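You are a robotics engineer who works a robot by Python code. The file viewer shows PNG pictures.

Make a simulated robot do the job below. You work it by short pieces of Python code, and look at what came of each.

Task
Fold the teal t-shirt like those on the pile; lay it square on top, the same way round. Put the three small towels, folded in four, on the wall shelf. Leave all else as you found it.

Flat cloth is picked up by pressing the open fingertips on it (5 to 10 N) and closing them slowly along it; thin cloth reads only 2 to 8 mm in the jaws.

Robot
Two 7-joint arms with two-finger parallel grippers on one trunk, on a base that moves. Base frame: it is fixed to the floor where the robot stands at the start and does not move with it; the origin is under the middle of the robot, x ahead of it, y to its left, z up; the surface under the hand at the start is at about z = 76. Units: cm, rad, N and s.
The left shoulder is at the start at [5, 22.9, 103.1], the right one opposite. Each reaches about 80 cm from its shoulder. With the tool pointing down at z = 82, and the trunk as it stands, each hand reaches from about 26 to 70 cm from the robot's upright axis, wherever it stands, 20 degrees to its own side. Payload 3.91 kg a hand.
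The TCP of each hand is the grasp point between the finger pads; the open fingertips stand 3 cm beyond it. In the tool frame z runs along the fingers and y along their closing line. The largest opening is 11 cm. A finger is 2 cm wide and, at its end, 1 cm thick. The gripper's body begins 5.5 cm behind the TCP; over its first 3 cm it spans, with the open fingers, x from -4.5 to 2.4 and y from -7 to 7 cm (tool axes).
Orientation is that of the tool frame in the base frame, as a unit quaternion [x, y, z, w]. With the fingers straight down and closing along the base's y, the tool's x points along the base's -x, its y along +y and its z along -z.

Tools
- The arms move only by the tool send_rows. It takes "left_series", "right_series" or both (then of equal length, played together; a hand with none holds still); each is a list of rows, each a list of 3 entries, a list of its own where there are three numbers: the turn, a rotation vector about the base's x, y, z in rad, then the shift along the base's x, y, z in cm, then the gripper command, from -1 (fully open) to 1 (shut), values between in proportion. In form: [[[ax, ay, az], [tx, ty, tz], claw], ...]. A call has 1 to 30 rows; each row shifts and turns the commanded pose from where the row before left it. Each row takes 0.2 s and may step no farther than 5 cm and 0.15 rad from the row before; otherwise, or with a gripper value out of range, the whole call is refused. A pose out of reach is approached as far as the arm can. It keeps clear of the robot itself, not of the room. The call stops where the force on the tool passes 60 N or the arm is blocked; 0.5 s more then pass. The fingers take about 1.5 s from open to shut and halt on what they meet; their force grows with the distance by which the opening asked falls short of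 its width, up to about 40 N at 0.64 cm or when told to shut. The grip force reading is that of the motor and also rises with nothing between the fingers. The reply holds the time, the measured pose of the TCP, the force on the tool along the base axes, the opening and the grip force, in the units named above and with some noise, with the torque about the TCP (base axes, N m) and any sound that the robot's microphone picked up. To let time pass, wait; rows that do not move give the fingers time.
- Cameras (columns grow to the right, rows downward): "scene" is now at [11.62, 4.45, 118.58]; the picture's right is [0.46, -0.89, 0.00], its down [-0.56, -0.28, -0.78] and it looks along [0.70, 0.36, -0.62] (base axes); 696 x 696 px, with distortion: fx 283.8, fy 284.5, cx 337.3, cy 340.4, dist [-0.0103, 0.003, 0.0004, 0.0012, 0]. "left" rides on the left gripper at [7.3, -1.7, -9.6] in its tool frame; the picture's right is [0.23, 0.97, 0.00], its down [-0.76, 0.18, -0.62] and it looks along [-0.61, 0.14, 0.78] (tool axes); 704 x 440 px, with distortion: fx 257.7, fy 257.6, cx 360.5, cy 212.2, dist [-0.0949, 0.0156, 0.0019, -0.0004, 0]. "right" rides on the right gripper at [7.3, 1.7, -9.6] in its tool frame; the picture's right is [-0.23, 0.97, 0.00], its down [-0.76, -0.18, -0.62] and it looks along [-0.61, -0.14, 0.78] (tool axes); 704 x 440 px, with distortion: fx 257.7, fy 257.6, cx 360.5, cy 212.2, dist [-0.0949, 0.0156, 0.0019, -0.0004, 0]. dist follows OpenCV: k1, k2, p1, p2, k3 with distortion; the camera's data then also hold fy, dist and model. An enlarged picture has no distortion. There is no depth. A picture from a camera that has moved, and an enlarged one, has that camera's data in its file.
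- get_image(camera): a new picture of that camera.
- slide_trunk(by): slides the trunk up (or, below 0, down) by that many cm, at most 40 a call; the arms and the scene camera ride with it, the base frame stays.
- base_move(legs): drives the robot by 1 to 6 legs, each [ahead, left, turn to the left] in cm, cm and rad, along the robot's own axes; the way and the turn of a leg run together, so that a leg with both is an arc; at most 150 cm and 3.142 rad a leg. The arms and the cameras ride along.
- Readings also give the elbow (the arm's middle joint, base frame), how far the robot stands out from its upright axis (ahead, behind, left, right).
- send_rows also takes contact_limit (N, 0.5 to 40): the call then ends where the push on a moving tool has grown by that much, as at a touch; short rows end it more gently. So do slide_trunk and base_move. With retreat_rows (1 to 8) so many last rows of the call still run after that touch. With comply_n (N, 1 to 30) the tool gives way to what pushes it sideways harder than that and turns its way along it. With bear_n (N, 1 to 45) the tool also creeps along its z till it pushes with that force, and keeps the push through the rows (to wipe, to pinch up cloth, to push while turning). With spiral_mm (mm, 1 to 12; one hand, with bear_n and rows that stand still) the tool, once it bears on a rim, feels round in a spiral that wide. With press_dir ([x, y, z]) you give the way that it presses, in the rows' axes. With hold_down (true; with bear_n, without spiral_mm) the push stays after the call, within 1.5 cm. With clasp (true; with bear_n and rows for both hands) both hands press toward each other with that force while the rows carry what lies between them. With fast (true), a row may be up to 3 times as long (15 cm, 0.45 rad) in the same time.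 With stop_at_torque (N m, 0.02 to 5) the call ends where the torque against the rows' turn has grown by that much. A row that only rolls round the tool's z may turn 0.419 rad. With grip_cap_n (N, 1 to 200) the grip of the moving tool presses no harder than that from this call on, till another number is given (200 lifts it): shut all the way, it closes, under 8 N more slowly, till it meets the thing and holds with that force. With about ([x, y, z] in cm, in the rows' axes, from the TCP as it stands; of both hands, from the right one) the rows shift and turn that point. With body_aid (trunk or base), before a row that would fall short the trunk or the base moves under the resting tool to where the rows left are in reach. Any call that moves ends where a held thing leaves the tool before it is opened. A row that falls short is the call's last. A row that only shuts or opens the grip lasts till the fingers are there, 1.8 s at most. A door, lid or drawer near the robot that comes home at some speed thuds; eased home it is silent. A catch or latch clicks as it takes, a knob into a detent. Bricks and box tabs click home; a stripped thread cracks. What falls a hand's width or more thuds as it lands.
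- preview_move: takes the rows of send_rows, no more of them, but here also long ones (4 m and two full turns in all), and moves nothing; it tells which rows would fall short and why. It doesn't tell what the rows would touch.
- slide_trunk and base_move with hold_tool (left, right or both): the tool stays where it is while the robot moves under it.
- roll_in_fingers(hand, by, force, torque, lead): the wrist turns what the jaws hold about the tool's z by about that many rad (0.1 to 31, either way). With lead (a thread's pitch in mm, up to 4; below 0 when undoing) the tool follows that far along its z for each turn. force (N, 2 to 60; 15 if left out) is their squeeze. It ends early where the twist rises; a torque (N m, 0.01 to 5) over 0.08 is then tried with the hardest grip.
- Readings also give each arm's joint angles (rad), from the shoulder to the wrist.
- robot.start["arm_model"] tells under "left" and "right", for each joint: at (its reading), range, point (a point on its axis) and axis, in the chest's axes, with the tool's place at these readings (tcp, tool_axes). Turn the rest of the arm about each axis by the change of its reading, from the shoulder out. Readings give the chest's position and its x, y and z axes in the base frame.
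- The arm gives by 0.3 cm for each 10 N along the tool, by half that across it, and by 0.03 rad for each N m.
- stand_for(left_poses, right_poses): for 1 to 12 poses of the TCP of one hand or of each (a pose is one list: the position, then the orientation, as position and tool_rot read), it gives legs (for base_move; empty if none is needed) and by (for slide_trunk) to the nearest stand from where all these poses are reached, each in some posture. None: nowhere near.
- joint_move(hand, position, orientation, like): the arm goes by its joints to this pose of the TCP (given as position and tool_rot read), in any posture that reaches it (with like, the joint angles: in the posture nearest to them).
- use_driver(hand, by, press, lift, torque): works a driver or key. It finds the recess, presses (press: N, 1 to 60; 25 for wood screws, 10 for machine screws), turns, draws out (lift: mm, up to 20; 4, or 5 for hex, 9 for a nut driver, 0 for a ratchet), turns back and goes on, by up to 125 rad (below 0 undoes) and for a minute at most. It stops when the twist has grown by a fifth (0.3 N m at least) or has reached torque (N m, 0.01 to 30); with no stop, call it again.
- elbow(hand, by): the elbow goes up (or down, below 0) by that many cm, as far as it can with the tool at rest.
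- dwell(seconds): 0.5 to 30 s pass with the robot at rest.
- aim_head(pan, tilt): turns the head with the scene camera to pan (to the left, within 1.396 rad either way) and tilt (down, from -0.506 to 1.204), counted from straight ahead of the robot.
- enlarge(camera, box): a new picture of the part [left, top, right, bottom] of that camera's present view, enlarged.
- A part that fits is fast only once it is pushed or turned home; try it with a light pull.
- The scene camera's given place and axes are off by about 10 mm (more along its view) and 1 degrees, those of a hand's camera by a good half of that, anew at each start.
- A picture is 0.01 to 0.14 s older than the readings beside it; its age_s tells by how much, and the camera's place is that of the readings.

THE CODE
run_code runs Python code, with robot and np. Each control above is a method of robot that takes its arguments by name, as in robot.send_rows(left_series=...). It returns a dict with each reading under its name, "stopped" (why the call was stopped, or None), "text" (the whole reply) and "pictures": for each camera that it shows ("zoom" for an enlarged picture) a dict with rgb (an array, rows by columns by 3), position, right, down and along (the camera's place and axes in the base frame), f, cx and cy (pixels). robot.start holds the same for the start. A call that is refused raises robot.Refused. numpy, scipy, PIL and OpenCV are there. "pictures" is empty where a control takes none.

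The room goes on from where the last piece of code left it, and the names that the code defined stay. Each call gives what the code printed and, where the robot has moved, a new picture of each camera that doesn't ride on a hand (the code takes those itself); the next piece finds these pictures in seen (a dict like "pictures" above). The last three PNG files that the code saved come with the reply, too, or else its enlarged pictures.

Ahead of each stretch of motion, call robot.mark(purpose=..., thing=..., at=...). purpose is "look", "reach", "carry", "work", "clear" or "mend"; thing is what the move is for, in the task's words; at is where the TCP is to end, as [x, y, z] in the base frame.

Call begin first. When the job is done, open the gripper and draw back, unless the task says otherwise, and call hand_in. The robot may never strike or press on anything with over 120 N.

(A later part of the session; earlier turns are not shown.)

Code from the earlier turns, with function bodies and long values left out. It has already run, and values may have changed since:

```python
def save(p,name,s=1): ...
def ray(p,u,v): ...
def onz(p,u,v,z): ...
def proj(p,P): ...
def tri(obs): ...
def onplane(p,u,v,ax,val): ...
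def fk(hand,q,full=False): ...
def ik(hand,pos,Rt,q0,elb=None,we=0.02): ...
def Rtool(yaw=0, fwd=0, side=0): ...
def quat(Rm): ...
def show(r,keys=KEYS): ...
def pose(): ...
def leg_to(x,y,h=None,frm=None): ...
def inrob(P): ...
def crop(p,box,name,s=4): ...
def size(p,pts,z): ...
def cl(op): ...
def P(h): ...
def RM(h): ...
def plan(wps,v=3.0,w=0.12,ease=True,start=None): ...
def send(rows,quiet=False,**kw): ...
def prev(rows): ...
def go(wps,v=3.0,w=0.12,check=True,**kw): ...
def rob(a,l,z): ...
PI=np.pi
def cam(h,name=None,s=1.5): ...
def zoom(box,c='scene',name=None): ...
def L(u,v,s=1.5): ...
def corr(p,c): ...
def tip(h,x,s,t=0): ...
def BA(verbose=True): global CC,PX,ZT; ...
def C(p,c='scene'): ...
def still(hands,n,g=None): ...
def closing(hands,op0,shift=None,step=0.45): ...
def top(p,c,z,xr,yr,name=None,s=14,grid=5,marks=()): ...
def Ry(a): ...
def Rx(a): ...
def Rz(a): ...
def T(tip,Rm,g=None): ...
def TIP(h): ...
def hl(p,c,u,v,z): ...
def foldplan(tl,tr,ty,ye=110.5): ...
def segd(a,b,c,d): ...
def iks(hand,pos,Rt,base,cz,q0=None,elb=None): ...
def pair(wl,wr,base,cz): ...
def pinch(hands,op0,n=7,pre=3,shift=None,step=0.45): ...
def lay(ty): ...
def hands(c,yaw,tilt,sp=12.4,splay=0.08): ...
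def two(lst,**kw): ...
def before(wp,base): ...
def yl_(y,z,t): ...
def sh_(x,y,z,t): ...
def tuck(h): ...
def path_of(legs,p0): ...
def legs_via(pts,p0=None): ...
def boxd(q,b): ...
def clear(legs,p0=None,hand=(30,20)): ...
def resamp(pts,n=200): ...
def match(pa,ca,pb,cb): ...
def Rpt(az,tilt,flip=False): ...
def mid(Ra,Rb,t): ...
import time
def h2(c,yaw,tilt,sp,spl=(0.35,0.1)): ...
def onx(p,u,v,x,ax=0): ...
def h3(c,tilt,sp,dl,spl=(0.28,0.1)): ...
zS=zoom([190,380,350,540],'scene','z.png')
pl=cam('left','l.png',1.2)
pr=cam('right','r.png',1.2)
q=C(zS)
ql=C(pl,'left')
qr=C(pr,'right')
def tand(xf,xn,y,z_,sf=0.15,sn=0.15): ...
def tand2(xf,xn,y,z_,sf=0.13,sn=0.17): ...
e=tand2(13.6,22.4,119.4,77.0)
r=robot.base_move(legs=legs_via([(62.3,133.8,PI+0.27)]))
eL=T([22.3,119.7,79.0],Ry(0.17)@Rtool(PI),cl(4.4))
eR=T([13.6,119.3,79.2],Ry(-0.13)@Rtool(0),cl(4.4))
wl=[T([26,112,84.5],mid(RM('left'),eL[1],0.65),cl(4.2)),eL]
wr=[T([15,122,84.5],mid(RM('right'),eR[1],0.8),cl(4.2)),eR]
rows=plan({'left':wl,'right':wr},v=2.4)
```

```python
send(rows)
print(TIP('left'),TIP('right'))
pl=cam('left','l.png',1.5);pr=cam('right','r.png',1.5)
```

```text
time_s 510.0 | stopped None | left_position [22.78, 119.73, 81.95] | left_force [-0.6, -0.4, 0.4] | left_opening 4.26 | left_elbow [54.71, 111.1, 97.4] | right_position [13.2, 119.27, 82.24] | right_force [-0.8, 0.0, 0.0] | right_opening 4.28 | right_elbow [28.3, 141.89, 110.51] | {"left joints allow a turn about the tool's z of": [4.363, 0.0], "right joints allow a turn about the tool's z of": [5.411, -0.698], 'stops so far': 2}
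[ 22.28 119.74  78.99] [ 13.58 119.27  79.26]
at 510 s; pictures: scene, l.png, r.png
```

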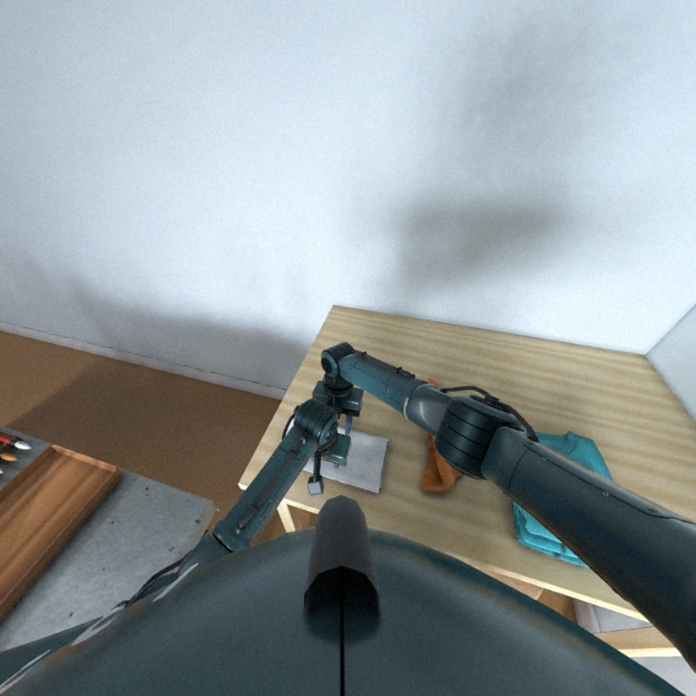

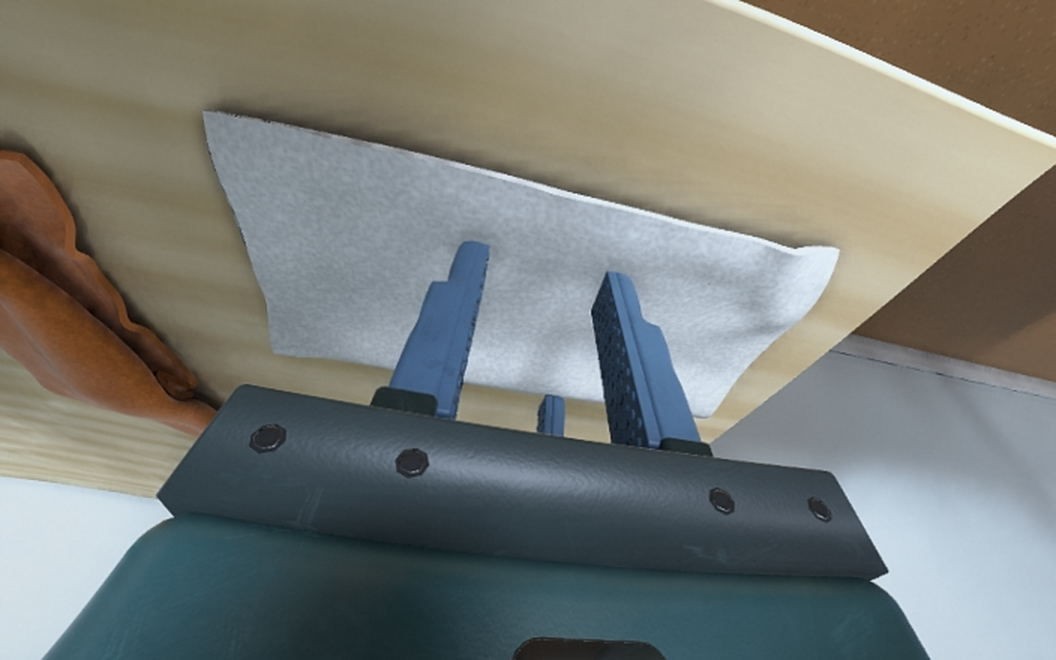

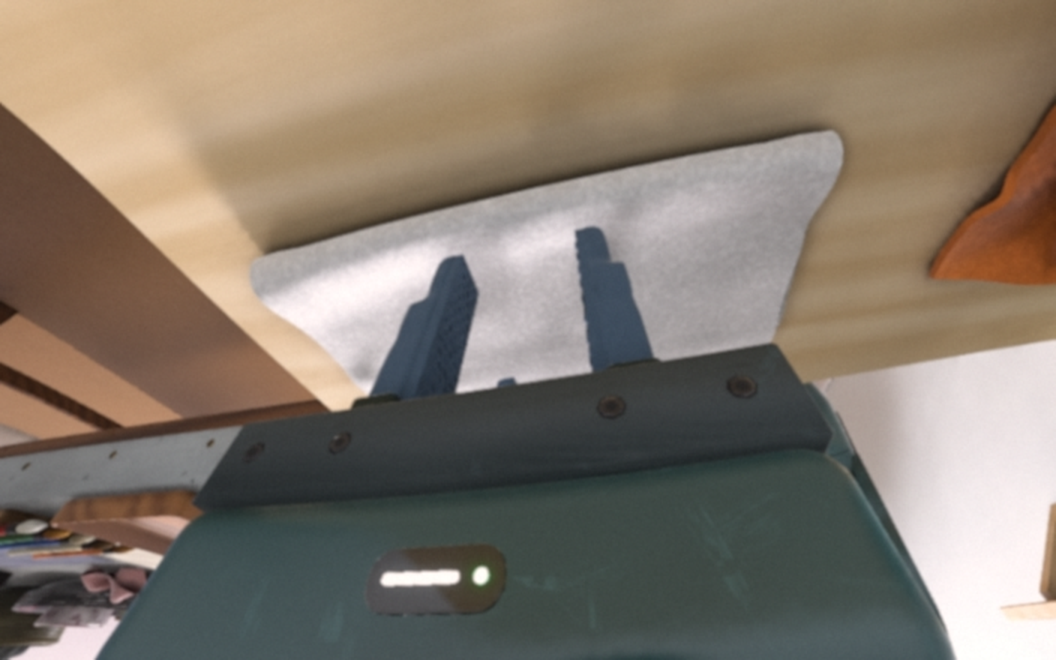

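```python
for z_ in(76.7,77.0,77.4):
    a_=[hl(pl,'left',u,v,z_) for u,v in[(203,111),(840,248),(545,183),(272,351),(708,416)]];b_=[hl(pr,'right',u,v,z_) for u,v in[(251,270),(843,145),(540,183)]]
    print(z_,np.round(a_,1)[:,:2].tolist(),(a_[0][1]+a_[1][1])/2,np.round(b_,1)[:,:2].tolist(),(b_[0][1]+b_[1][1])/2)
```

```text
76.7 [[25.0, 132.5], [25.5, 107.7], [24.9, 120.3], [10.4, 133.8], [11.3, 105.4]] 120.095179931947 [[12.4, 105.9], [12.7, 132.7], [11.7, 120.5]] 119.2730159924549
77.0 [[25.1, 132.2], [25.7, 108.0], [25.1, 120.3], [10.9, 133.6], [11.8, 105.8]] 120.12678351258374 [[12.3, 106.2], [12.5, 132.4], [11.6, 120.5]] 119.32524338517942
77.4 [[25.3, 131.9], [25.9, 108.5], [25.3, 120.3], [11.5, 133.2], [12.4, 106.3]] 120.1689216200994 [[12.1, 106.7], [12.3, 132.1], [11.4, 120.6]] 119.39487990881211
at 510 s; pictures: none, as the robot has not moved
```

```python
go({'left':[T([22.4,119.75,77.6],eL[1])],'right':[T([13.5,119.05,77.9],eR[1])]},v=0.8,quiet=True)
send(still(['left','right'],5),bear_n=7)
print(TIP('left'),TIP('right'))
send(closing(['left','right'],4.3),bear_n=7)
print(TIP('left'),TIP('right'))
pl=cam('left','l.png',1.5);pr=cam('right','r.png',1.5)
```

```text
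preview 3 rows: every row is in reach
time_s 512.5 | stopped None | left_position [22.82, 119.67, 80.03] | left_force [-0.3, -0.7, 6.1] | left_opening 4.26 | left_elbow [54.79, 111.19, 97.39] | right_position [13.26, 118.96, 80.06] | right_force [-0.2, -0.9, 4.7] | right_opening 4.28 | right_elbow [29.82, 138.31, 111.5] | {'left_mean force': [-0.29, -0.46, 3.32], 'right_mean force': [-0.29, -0.71, 2.14], "left joints allow a turn about the tool's z of": [4.363, 0.0], "right joints allow a turn about the tool's z of": [5.411, -0.698], 'stops so far': 2}
[ 22.31 119.68  77.07] [ 13.66 118.96  77.09]
time_s 520.0 | stopped None | left_position [22.72, 119.72, 79.99] | left_force [-0.5, -0.6, 7.2] | left_opening 0.6 | left_elbow [54.72, 111.18, 97.38] | right_position [13.27, 119.04, 79.97] | right_force [-0.1, 0.6, 7.1] | right_opening 0.74 | right_elbow [29.79, 138.41, 111.49] | {'left_mean force': [-0.49, -0.57, 7.0], 'right_mean force': [-0.16, 0.33, 7.05], "left joints allow a turn about the tool's z of": [4.363, 0.0], "right joints allow a turn about the tool's z of": [5.411, -0.698], 'stops so far': 2}
[ 22.21 119.72  77.03] [ 13.67 119.03  77.  ]
at 520 s; pictures: scene, l.png, r.png
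```

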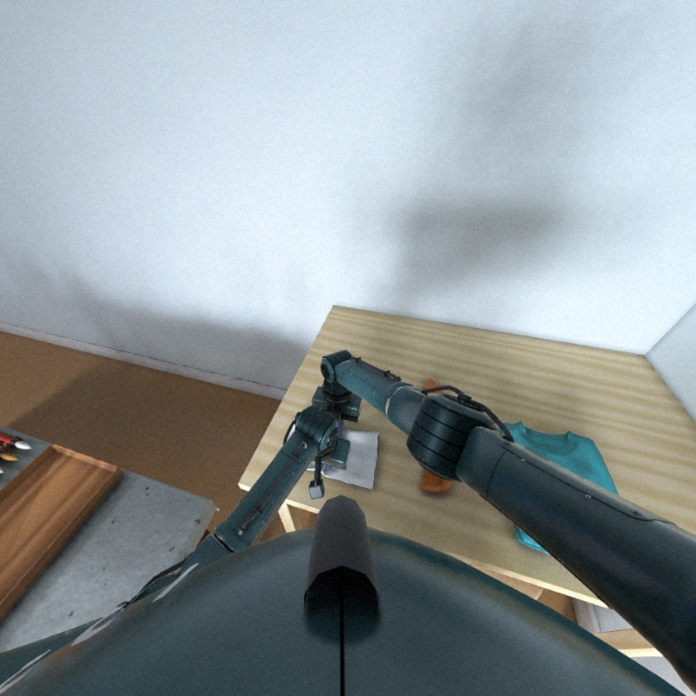

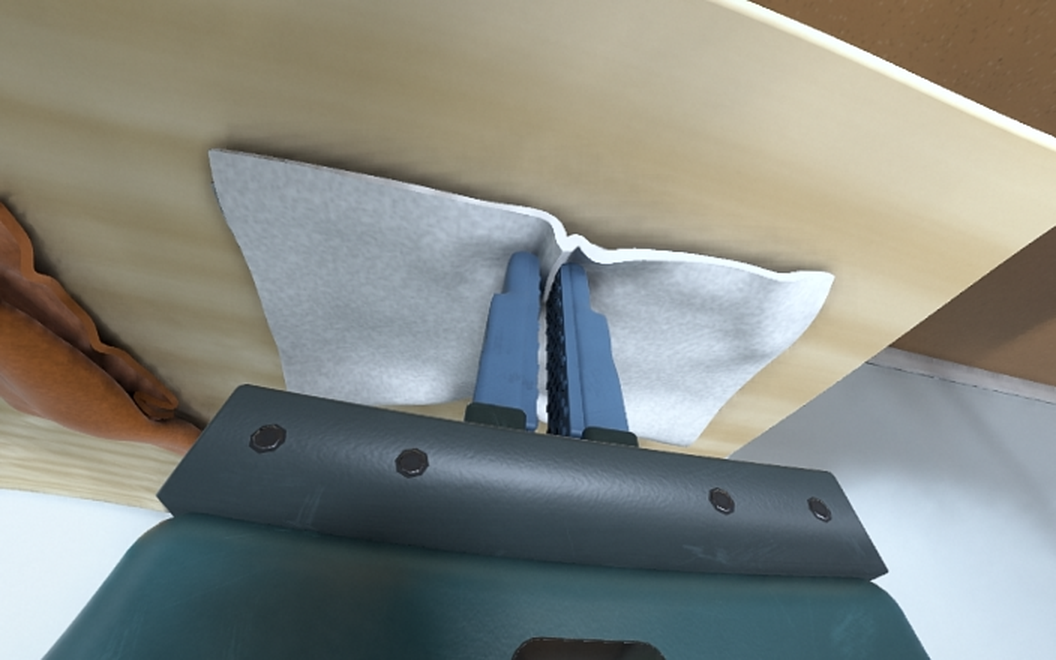

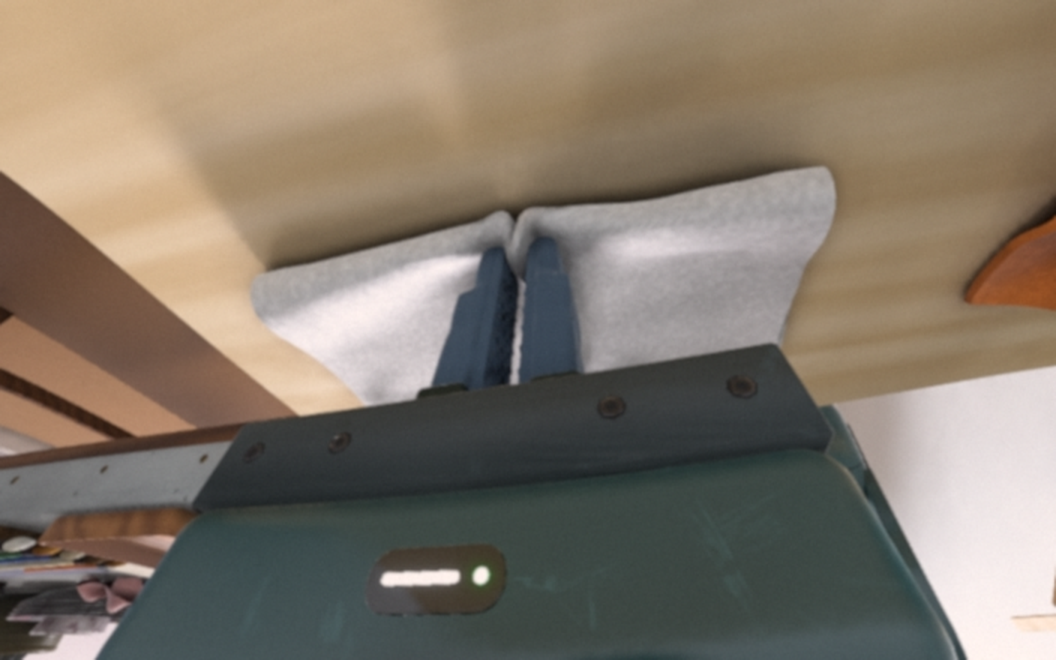

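```python
robot.mark(purpose='work',thing='white small towel, second fold',at=[22.3,119.7,95])
tl,tr=TIP('left'),TIP('right')
go({'left':[T(tl+[0,0,15],RM('left'))],'right':[T(tr+[0,0,15],RM('right'))]},v=1.8)
time.sleep(1.5)
pl=cam('left','l.png',1.5);pr=cam('right','r.png',1.5);zS=zoom([270,360,420,510],'scene','z.png')
```

```text
preview 10 rows: every row is in reach
time_s 522.5 | stopped None | left_position [22.79, 119.75, 94.61] | left_force [-0.9, -0.4, 0.0] | left_opening 0.56 | left_elbow [50.9, 111.21, 98.81] | right_position [13.32, 119.11, 94.75] | right_force [-0.8, -0.2, -0.1] | right_opening 0.64 | right_elbow [25.11, 145.6, 112.89] | {"left joints allow a turn about the tool's z of": [4.189, 0.0], "right joints allow a turn about the tool's z of": [5.411, -1.047], 'stops so far': 2}
at 524 s; pictures: scene, l.png, r.png, z.png
```

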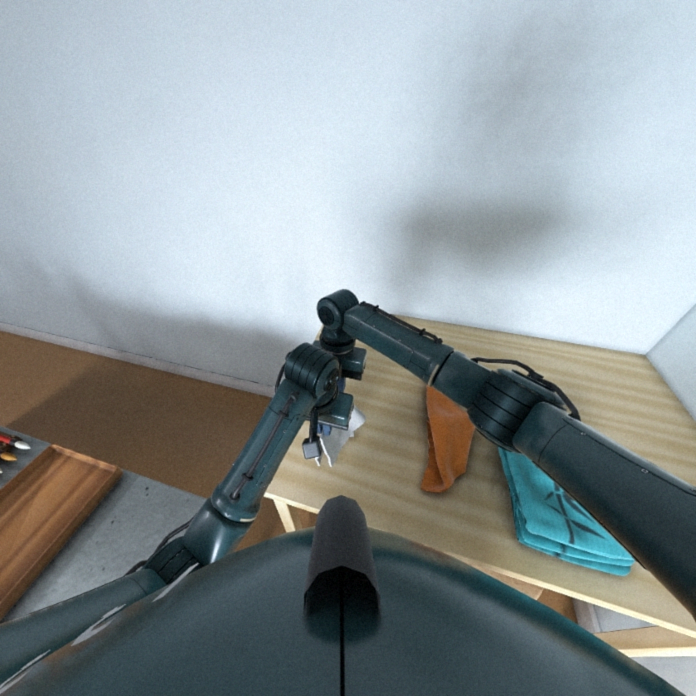

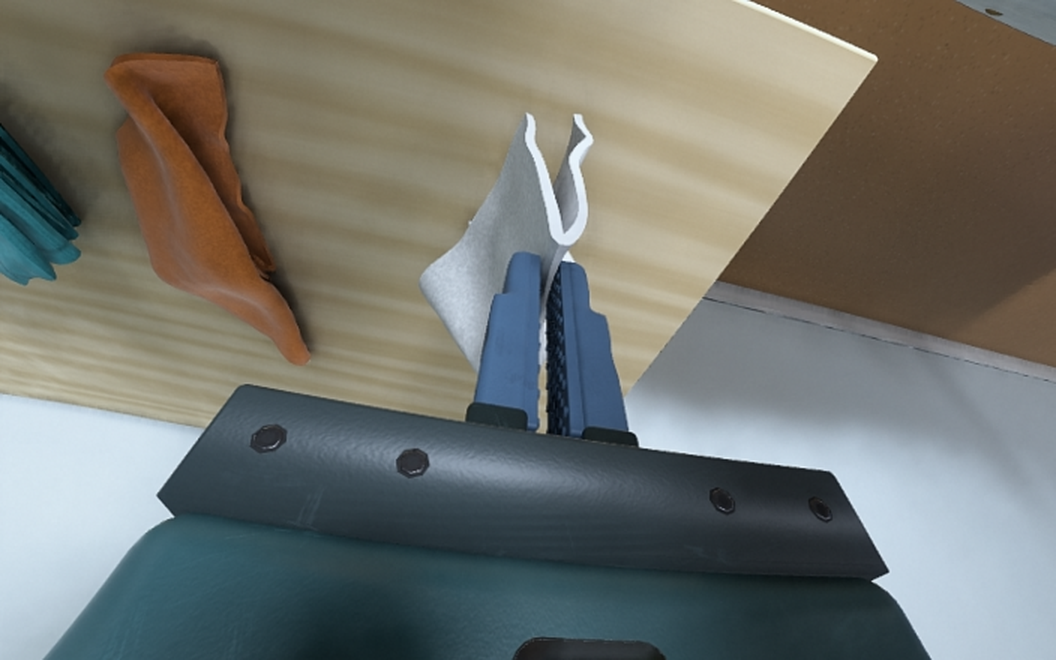

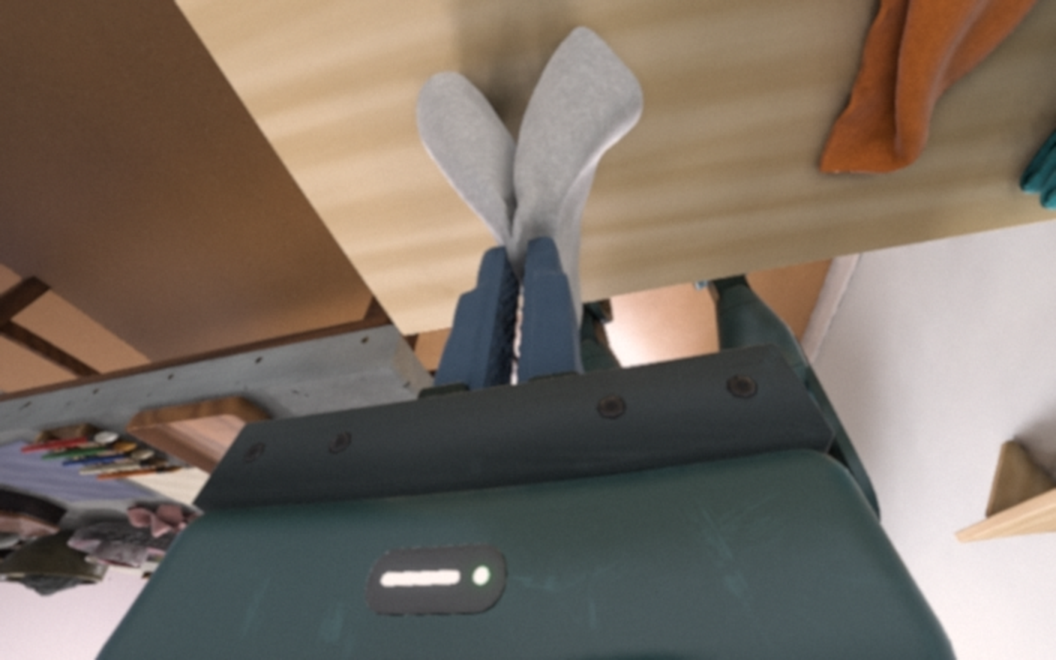

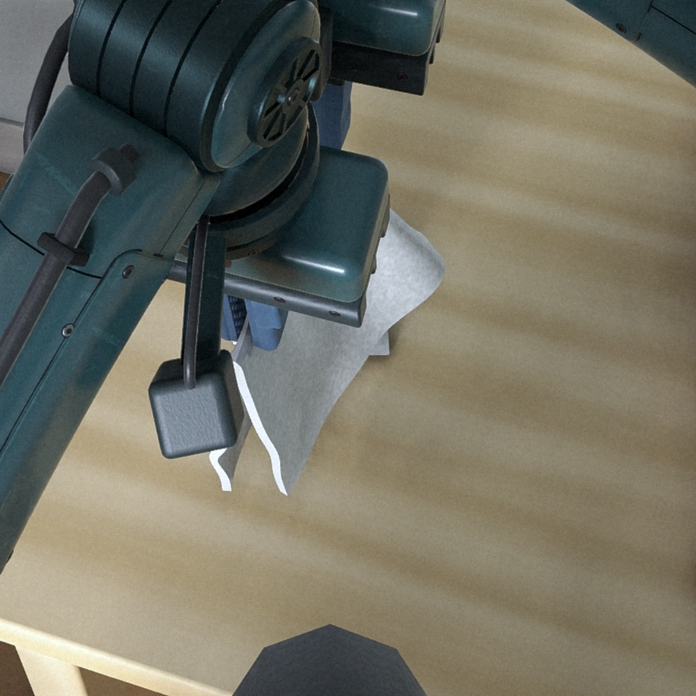

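```python
zl=zoom([260,50,440,230],'left','zl.png');zr=zoom([260,0,460,200],'right','zr.png');zS=zoom([305,395,385,475],'scene','z.png')
print(tri([(C(zoom([270,360,420,510])),388,353),(C(pl,'left'),*L(470,221))]))
```

```text
(array([ 13.  , 123.92,  76.08]), [0.14400578227340557, 0.14400578227341815])
at 524 s; pictures: zl.png, zr.png, z.png
```

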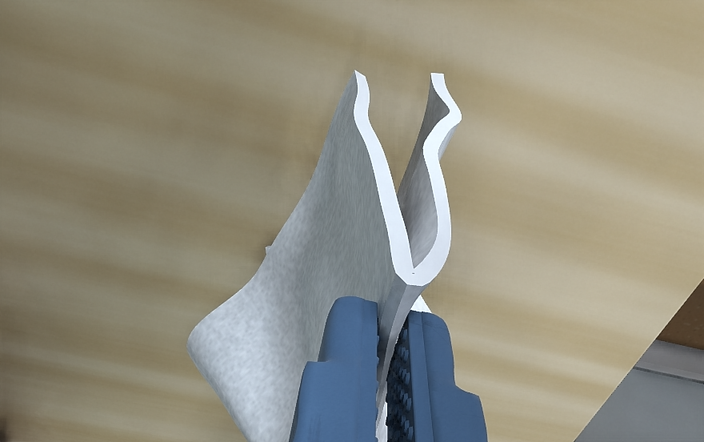

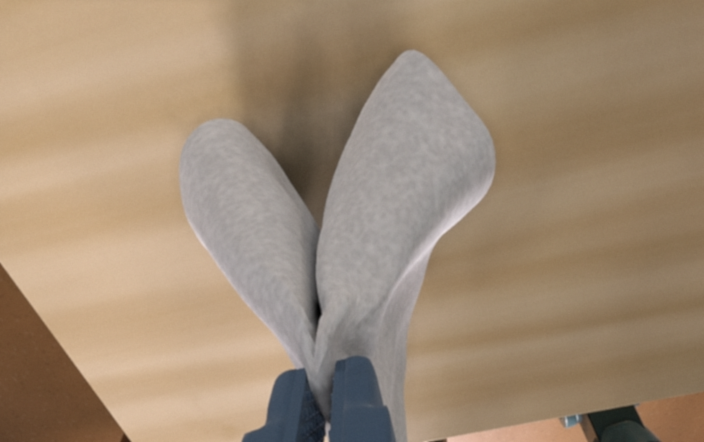

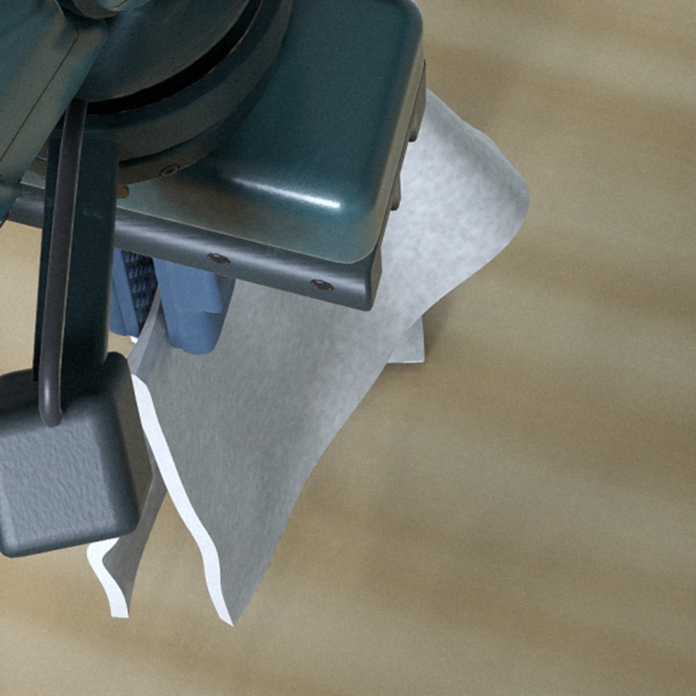

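```python
h_=pose()[2]
for a_,l_,z_,f_ in[(50,6,103,0.15),(52,6,103,0.25),(54,6,102,0.2),(50,8,100,0.1)]:
    wl_=T(rob(a_,l_,z_),Rtool(h_-0.1,f_));wr_=T(rob(a_-3,l_-1,z_-11),Rtool(h_+0.15,1.2))
    print(np.round(rob(a_,l_,z_),1),pair(wl_,wr_,pose(),127.2))
print(np.round(RM('left'),2).T)
```

```text
[ 15.7 114.4 103. ] L err 0.0 m 0.02 j6 el [ 39.85  98.27 111.09] | R err 0.0 m 0.02 j2 el [ 60.02 143.91  99.3 ] wr_r [ 26.73   1.92 -27.22]| d 14.0
[ 13.7 113.9 103. ] L err 0.0 m 0.02 j6 el [ 40.55 100.74 108.62] | R err 0.0 m 0.02 j2 el [ 58.06 143.4   98.95] wr_r [ 28.73   1.92 -27.22]| d 13.9
[ 11.8 113.3 102. ] L err 0.0 m 0.02 j6 el [ 39.77 103.19 108.51] | R err 0.0 m 0.02 j2 el [ 56.11 142.91  98.74] wr_r [ 30.73   1.92 -28.22]| d 13.9
[ 16.2 112.5 100. ] L err 0.0 m 0.02 j6 el [ 41.35  98.33 109.03] | R err 0.0 m 0.43 j2 el [ 44.89 151.82  96.89] wr_r [ 26.73   3.93 -30.22]| d 14.1
[[ 0.99  0.   -0.17]
 [ 0.   -1.   -0.  ]
 [-0.17 -0.   -0.99]]
at 524 s; pictures: none, as the robot has not moved
```

```python
robot.mark(purpose='mend',thing='white small towel',at=[26,127,92])
tl,tr=TIP('left'),TIP('right');Rl,Rr=RM('left'),RM('right')
RLn=Rtool(h_-0.1,0.15);RG2=Rtool(h_+0.15,1.1)
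wl=[T(tl,Rl),T(tl+[0,0,1.5],Rl),T([19,118.5,96],RLn),T([13,118,97.5],RLn),T([13,118,97.5],RLn)]
wr=[T(tr+[-0.3,0,1.0],Rr,cl(2.5)),T([10,127,96],Rtool(-0.5,0.0),cl(4)),T([12,138,96],Rtool(-PI/2,0)@np.eye(3),cl(5)),T([21,135,92],mid(Rtool(-PI/2),RG2,0.55),cl(6.5)),T([25.5,124.5,90],RG2,cl(7))]
print(pair(wl[-1],wr[-1],pose(),127.2))
rows=plan({'left':wl,'right':wr},v=[0.6,2.6,2.8,2.8,2.6]);print(prev(rows))
```

```text
L err 0.0 m 0.02 j6 el [ 41.58 110.43 105.25] | R err 0.0 m 0.02 j2 el [ 69.67 146.73 103.39] wr_r [ 18.43  -4.01 -27.22]| d 18.7
preview 29 rows: every row is in reach
True
at 524 s; pictures: scene
```

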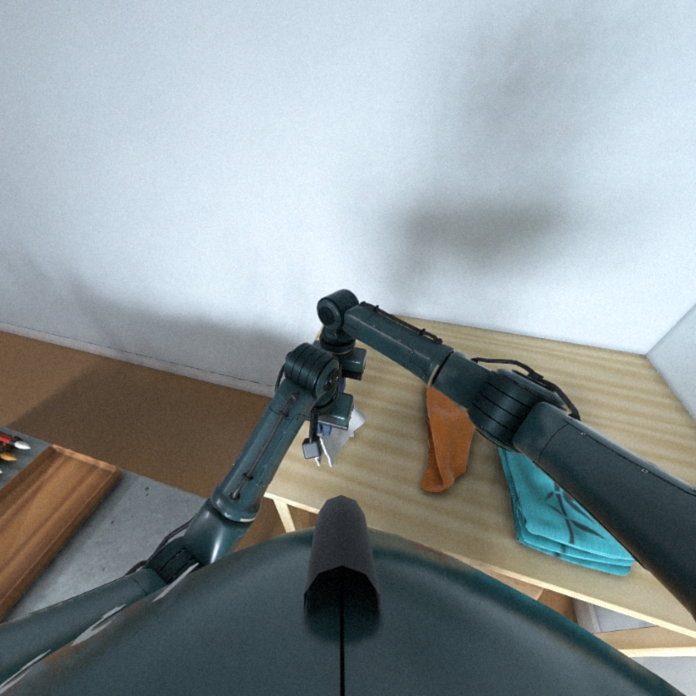

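```python
wl=[T(tl,Rl),T(tl+[0,0,1.5],Rl),T([17,118.5,96.5],RLn),T([10.5,117.5,97.5],Rtool(h_-0.1,0.22))]
wr=[T(tr+[-0.3,0,1.0],Rr,cl(2.5)),T([10,127,96],Rtool(-0.5,0.0),cl(4)),T([12,136,96],Rtool(-1.3,0),cl(5)),T([17,136,94],mid(Rtool(-PI/2),RG2,0.3),cl(6))]
go({'left':wl,'right':wr},v=[0.6,2.6,2.6,2.4])
time.sleep(2.5)
pS=cam('scene');uv=proj(C(pS),np.array([[10,118,88.]]))[0]
zS=zoom([uv[0]-60,uv[1]-60,uv[0]+60,uv[1]+60],'scene','z.png');pl=cam('left','l.png',1.5);pr=cam('right','r.png',1.5)
```

```text
preview 20 rows: every row is in reach
time_s 529.0 | stopped None | left_position [11.17, 117.48, 100.4] | left_force [-0.9, -0.3, 0.0] | left_opening 0.55 | left_elbow [40.21, 106.31, 107.11] | right_position [17.58, 136.67, 96.85] | right_force [-0.7, -0.1, 0.3] | right_opening 6.06 | right_elbow [31.9, 168.9, 107.59] | {"left joints allow a turn about the tool's z of": [4.014, -1.92], "right joints allow a turn about the tool's z of": [3.491, -3.316], 'stops so far': 2}
at 530 s; pictures: scene, z.png, l.png, r.png
```

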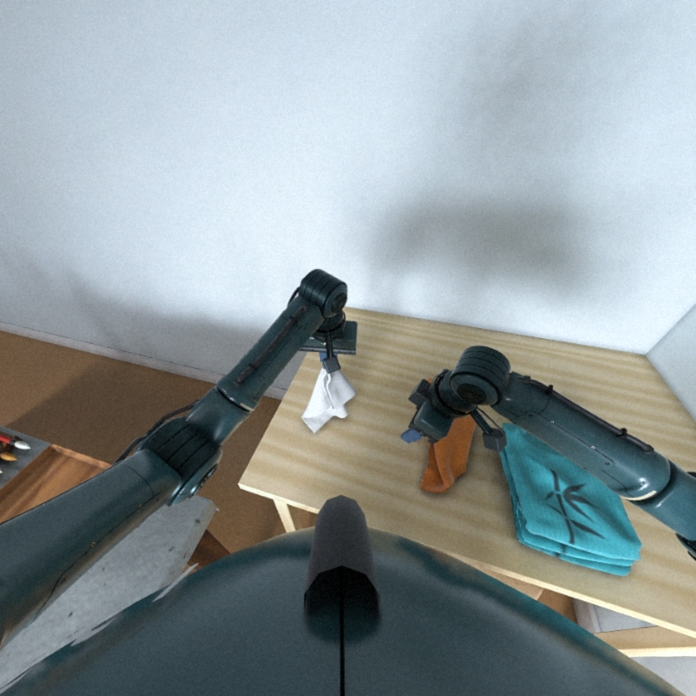

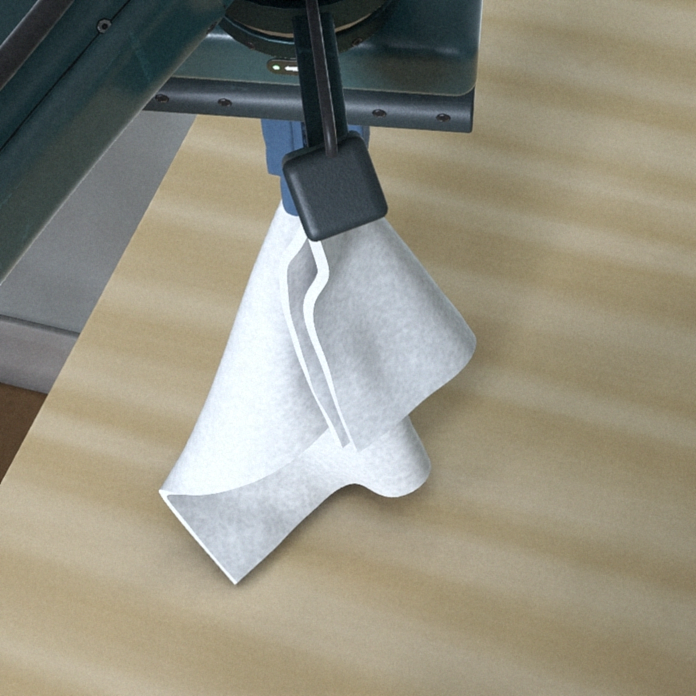

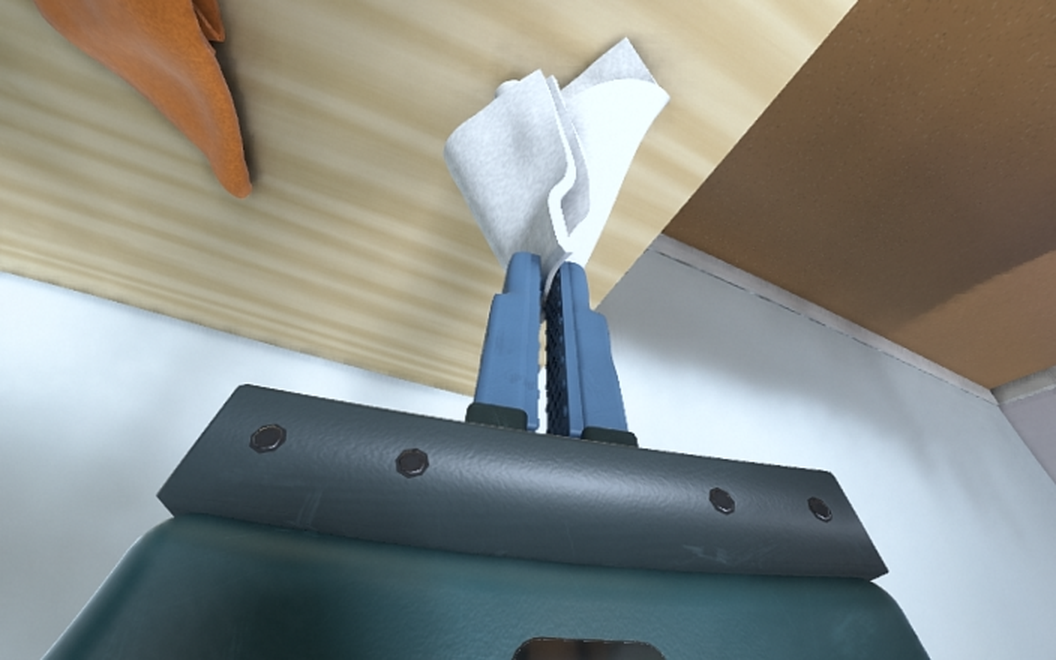

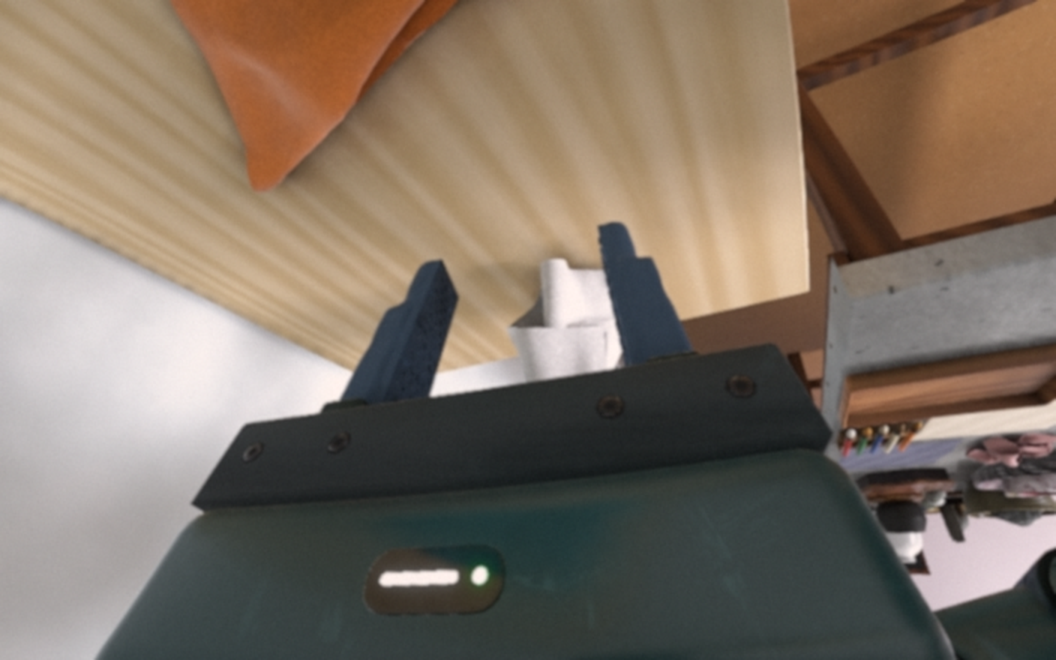

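```python
s_,l_,r_=C(zS),C(pl,'left'),C(pr,'right')
for n,o in dict(K1=[(s_,346,447),(l_,*L(553,77))],K2=[(s_,358,452),(l_,*L(540,70))],K2b=[(s_,358,452),(l_,*L(540,70)),(r_,*L(605,326))],rl=[(s_,476,348),(l_,*L(444,150)),(r_,*L(510,327))],ll=[(s_,160,492),(l_,*L(669,96))],foot=[(s_,235,584),(l_,*L(627,37))],
  hemk=[(s_,307,308),(l_,*L(572,175))],hem2=[(s_,325,272),(l_,*L(550,200))],ridge=[(s_,312,238),(l_,*L(567,255))]).items():
    X,e=tri(o);print(n,np.round(X,1),np.round(e,2))
match(s_,[(358,452),(400,420),(440,388)],l_,[L(540,70),L(500,100),L(460,128),L(444,150)])
match(s_,[(325,428),(280,462),(230,488)],l_,[L(560,98),L(590,88),L(625,79),L(669,96)])
```

```text
K1 [ 13.8 118.8  86.9] [0.08 0.08]
K2 [ 13.8 119.4  86.9] [0.01 0.01]
K2b [ 13.6 119.4  86.8] [0.16 0.21 0.37]
rl [  6.9 122.9  86.8] [0.37 0.59 0.93]
ll [ 14.1 110.6  80.7] [0.11 0.11]
foot [ 15.3 114.2  77. ] [0.02 0.02]
hemk [ 13.1 117.3  94.1] [0.07 0.07]
hem2 [ 13.3 118.1  96.7] [0.11 0.11]
ridge [ 12.3 117.1  97.5] [0.22 0.22]
(358, 452) [360.  46.] [ 13.8 119.4  86.9] 0.01
(400, 420) [336.  64.] [ 11.9 120.6  86.9] 0.0
(440, 388) [313.  80.] [ 10.2 121.8  87.3] 0.0
(325, 428) [376.  64.] [ 13.2 117.8  87.1] 0.0
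(280, 462) [399.  57.] [ 13.8 116.1  84.8] 0.0
(230, 488) [421.  54.] [ 14.3 113.9  82.8] 0.01
at 530 s; pictures: none, as the robot has not moved
```

```python
RL2=RM('left')@Rz(-0.6);tl=TIP('left')
RG3=Rtool(PI+0.08,1.15)
K=np.array([12.3,120.7,87.6])
pre=K-6.5*RG3[:,2]
wr=[T([20,130,93],mid(RM('right'),RG3,0.6),cl(4.5)),T(pre,RG3,cl(3.6))]
wl=[T(tl,RM('left')@Rz(-0.4)),T(tl,RL2)]
print(pair(wl[-1],wr[-1],pose(),127.2),pair(wl[-1],T(K+1.5*RG3[:,2],RG3),pose(),127.2))
rows=plan({'left':wl,'right':wr},v=2.2);rows_all=plan({'left':wl+[wl[-1]],'right':wr+[T(K+1.5*RG3[:,2],RG3)]},v=2.2)
if prev(rows_all):
    send(rows);time.sleep(2.5)
    pS=cam('scene');uv=proj(C(pS),K[None])[0]
    zS=zoom([uv[0]-45,uv[1]-50,uv[0]+45,uv[1]+40],'scene','z.png');pl=cam('left','l.png',1.5);pr=cam('right','r.png',1.5)
```

```text
L err 0.0 m 0.12 j6 el [ 40.86 109.02 106.02] | R err 0.0 m 0.46 j6 el [ 38.23 152.85  99.03] wr_r [ 26.02   4.   -27.94]| d 13.8 L err 0.0 m 0.12 j6 el [ 40.86 109.02 106.02] | R err 0.0 m 0.51 j2 el [ 36.04 151.53 100.25] wr_r [ 33.19   2.61 -31.21]| d 12.6
preview 17 rows: every row is in reach
time_s 532.5 | stopped None | left_position [11.06, 117.5, 100.41] | left_force [-1.0, -0.4, 0.1] | left_opening 0.55 | left_elbow [40.8, 109.11, 106.1] | right_position [20.9, 121.37, 91.4] | right_force [-0.6, 0.1, 0.5] | right_opening 3.58 | right_elbow [44.98, 151.99, 96.9] | {"left joints allow a turn about the tool's z of": [4.538, -1.396], "right joints allow a turn about the tool's z of": [0.0, -5.585], 'stops so far': 2}
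at 535 s; pictures: scene, z.png, l.png, r.png
```

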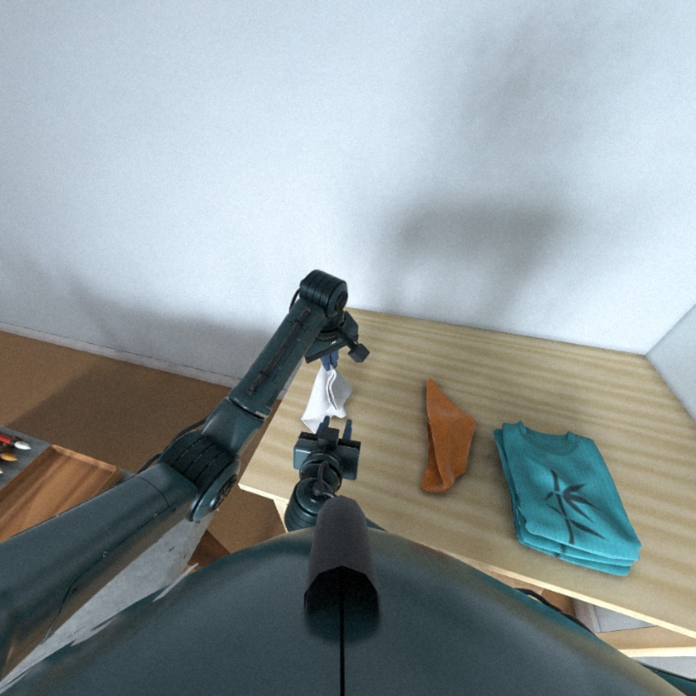

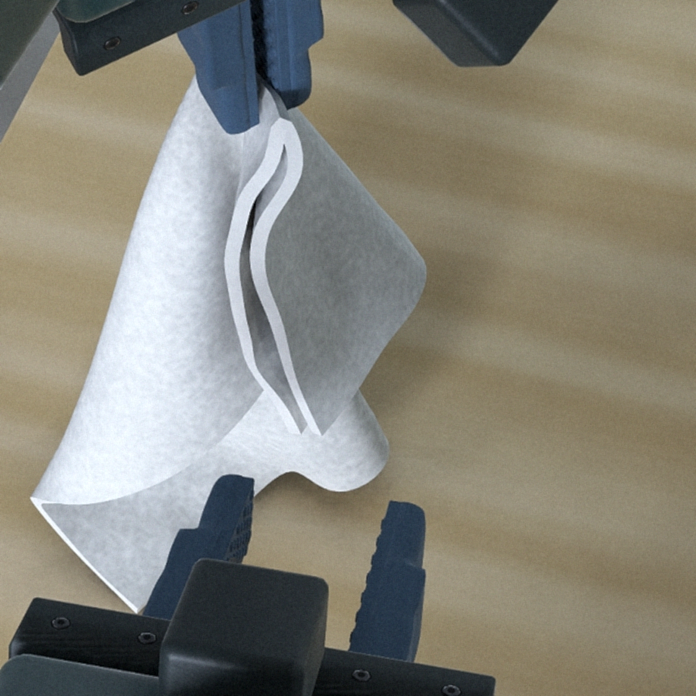

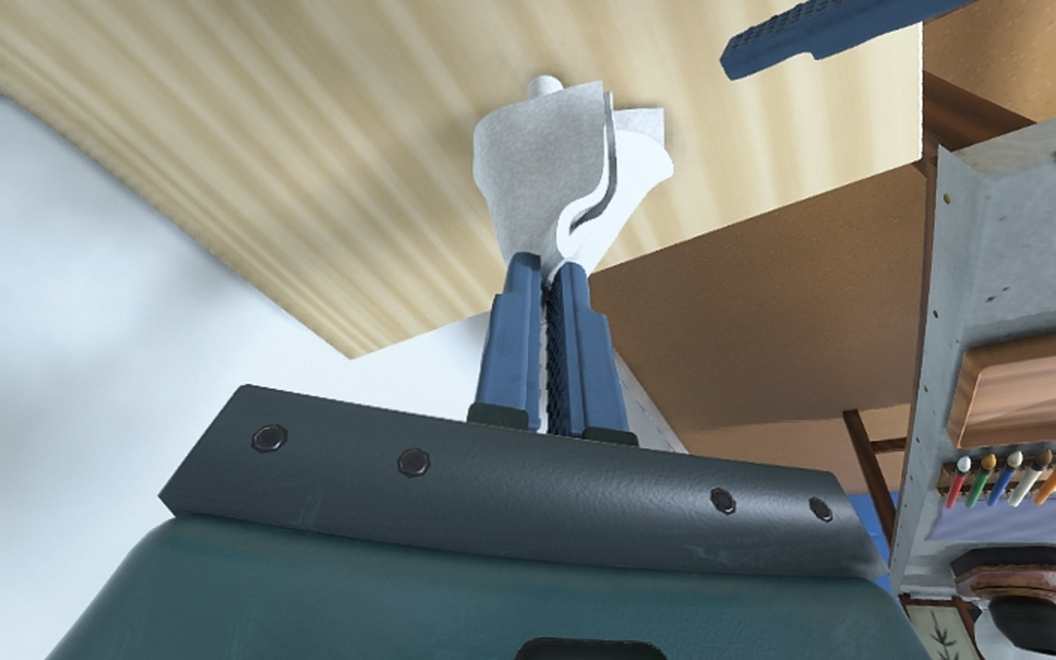

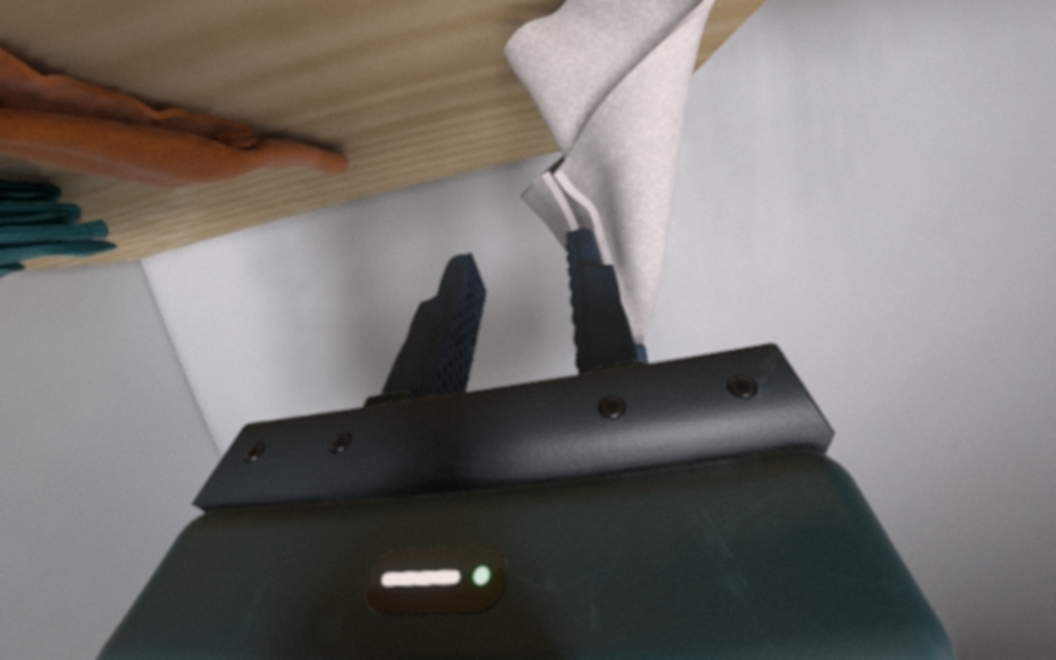

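```python
zR=zoom([320,60,440,180],'right','zr.png')
s_,l_,r_=C(zS),C(pl,'left'),C(pr,'right')
for n,o in dict(K1=[(s_,298,433),(l_,*L(608,92)),(r_,*L(557,172))],K2=[(s_,317,433),(l_,*L(601,81)),(r_,*L(545,175))],rl=[(s_,420,300),(r_,*L(522,196))],ll=[(s_,31,498),(l_,*L(674,173))],k1b=[(s_,255,372),(r_,*L(594,210))]).items():
    X,e=tri(o);print(n,np.round(X,1),np.round(e,2))
match(s_,[(263,392),(230,430),(190,467),(130,492)],r_,[L(565,157),L(585,120),L(620,78),L(660,42),L(700,3)])
match(s_,[(322,433),(360,385),(395,335)],l_,[L(601,81),L(560,90),L(510,106),L(480,120),L(473,150)])
```

```text
K1 [ 13.7 119.3  86.7] [0.06 0.15 0.14]
K2 [ 13.6 119.9  86.8] [0.1  0.2  0.15]
rl [  8.  121.5  87. ] [0.16 0.16]
ll [ 14.5 110.7  80.7] [0.18 0.18]
k1b [ 13.4 117.8  88.8] [0.09 0.09]
(263, 392) [387.  86.] [ 11.  117.4  84.5] 0.0
(230, 430) [396.  73.] [ 12.3 116.7  83.9] 0.0
(190, 467) [410.  56.] [ 13.5 115.7  83.3] 0.01
(130, 492) [435.  33.] [ 14.3 114.   82.4] 0.0
(322, 433) [400.  54.] [ 13.8 120.1  87.2] 0.05
(360, 385) [377.  59.] [ 12.3 120.8  87.9] 0.0
(395, 335) [349.  67.] [ 10.1 121.4  87.8] 0.0
at 535 s; pictures: zr.png
```

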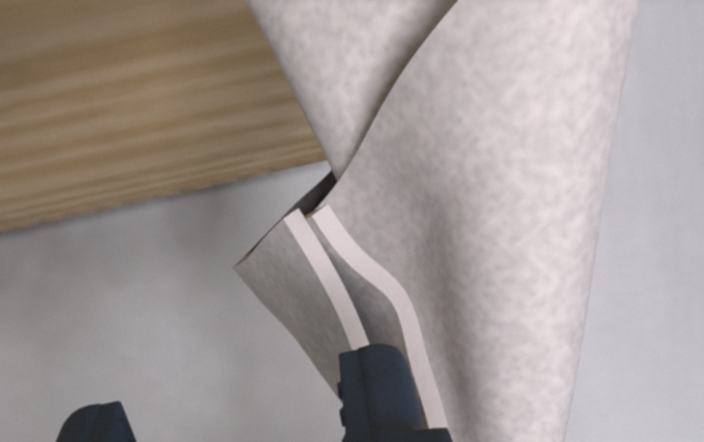

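```python
g=np.array([11.6,119.6,86.7])
rows=plan({'right':[T(g-3.5*RG3[:,2],RG3,cl(5.0)),T(g,RG3,cl(5.0))]},v=[1.0,1.0])
send(rows,quiet=True);time.sleep(1)
zS=zoom([uv[0]-35,uv[1]-35,uv[0]+35,uv[1]+35],'scene','z.png');pl=cam('left','l.png',1.5);pr=cam('right','r.png',1.5)
```

```text
at 537 s; pictures: scene, z.png, l.png, r.png
```

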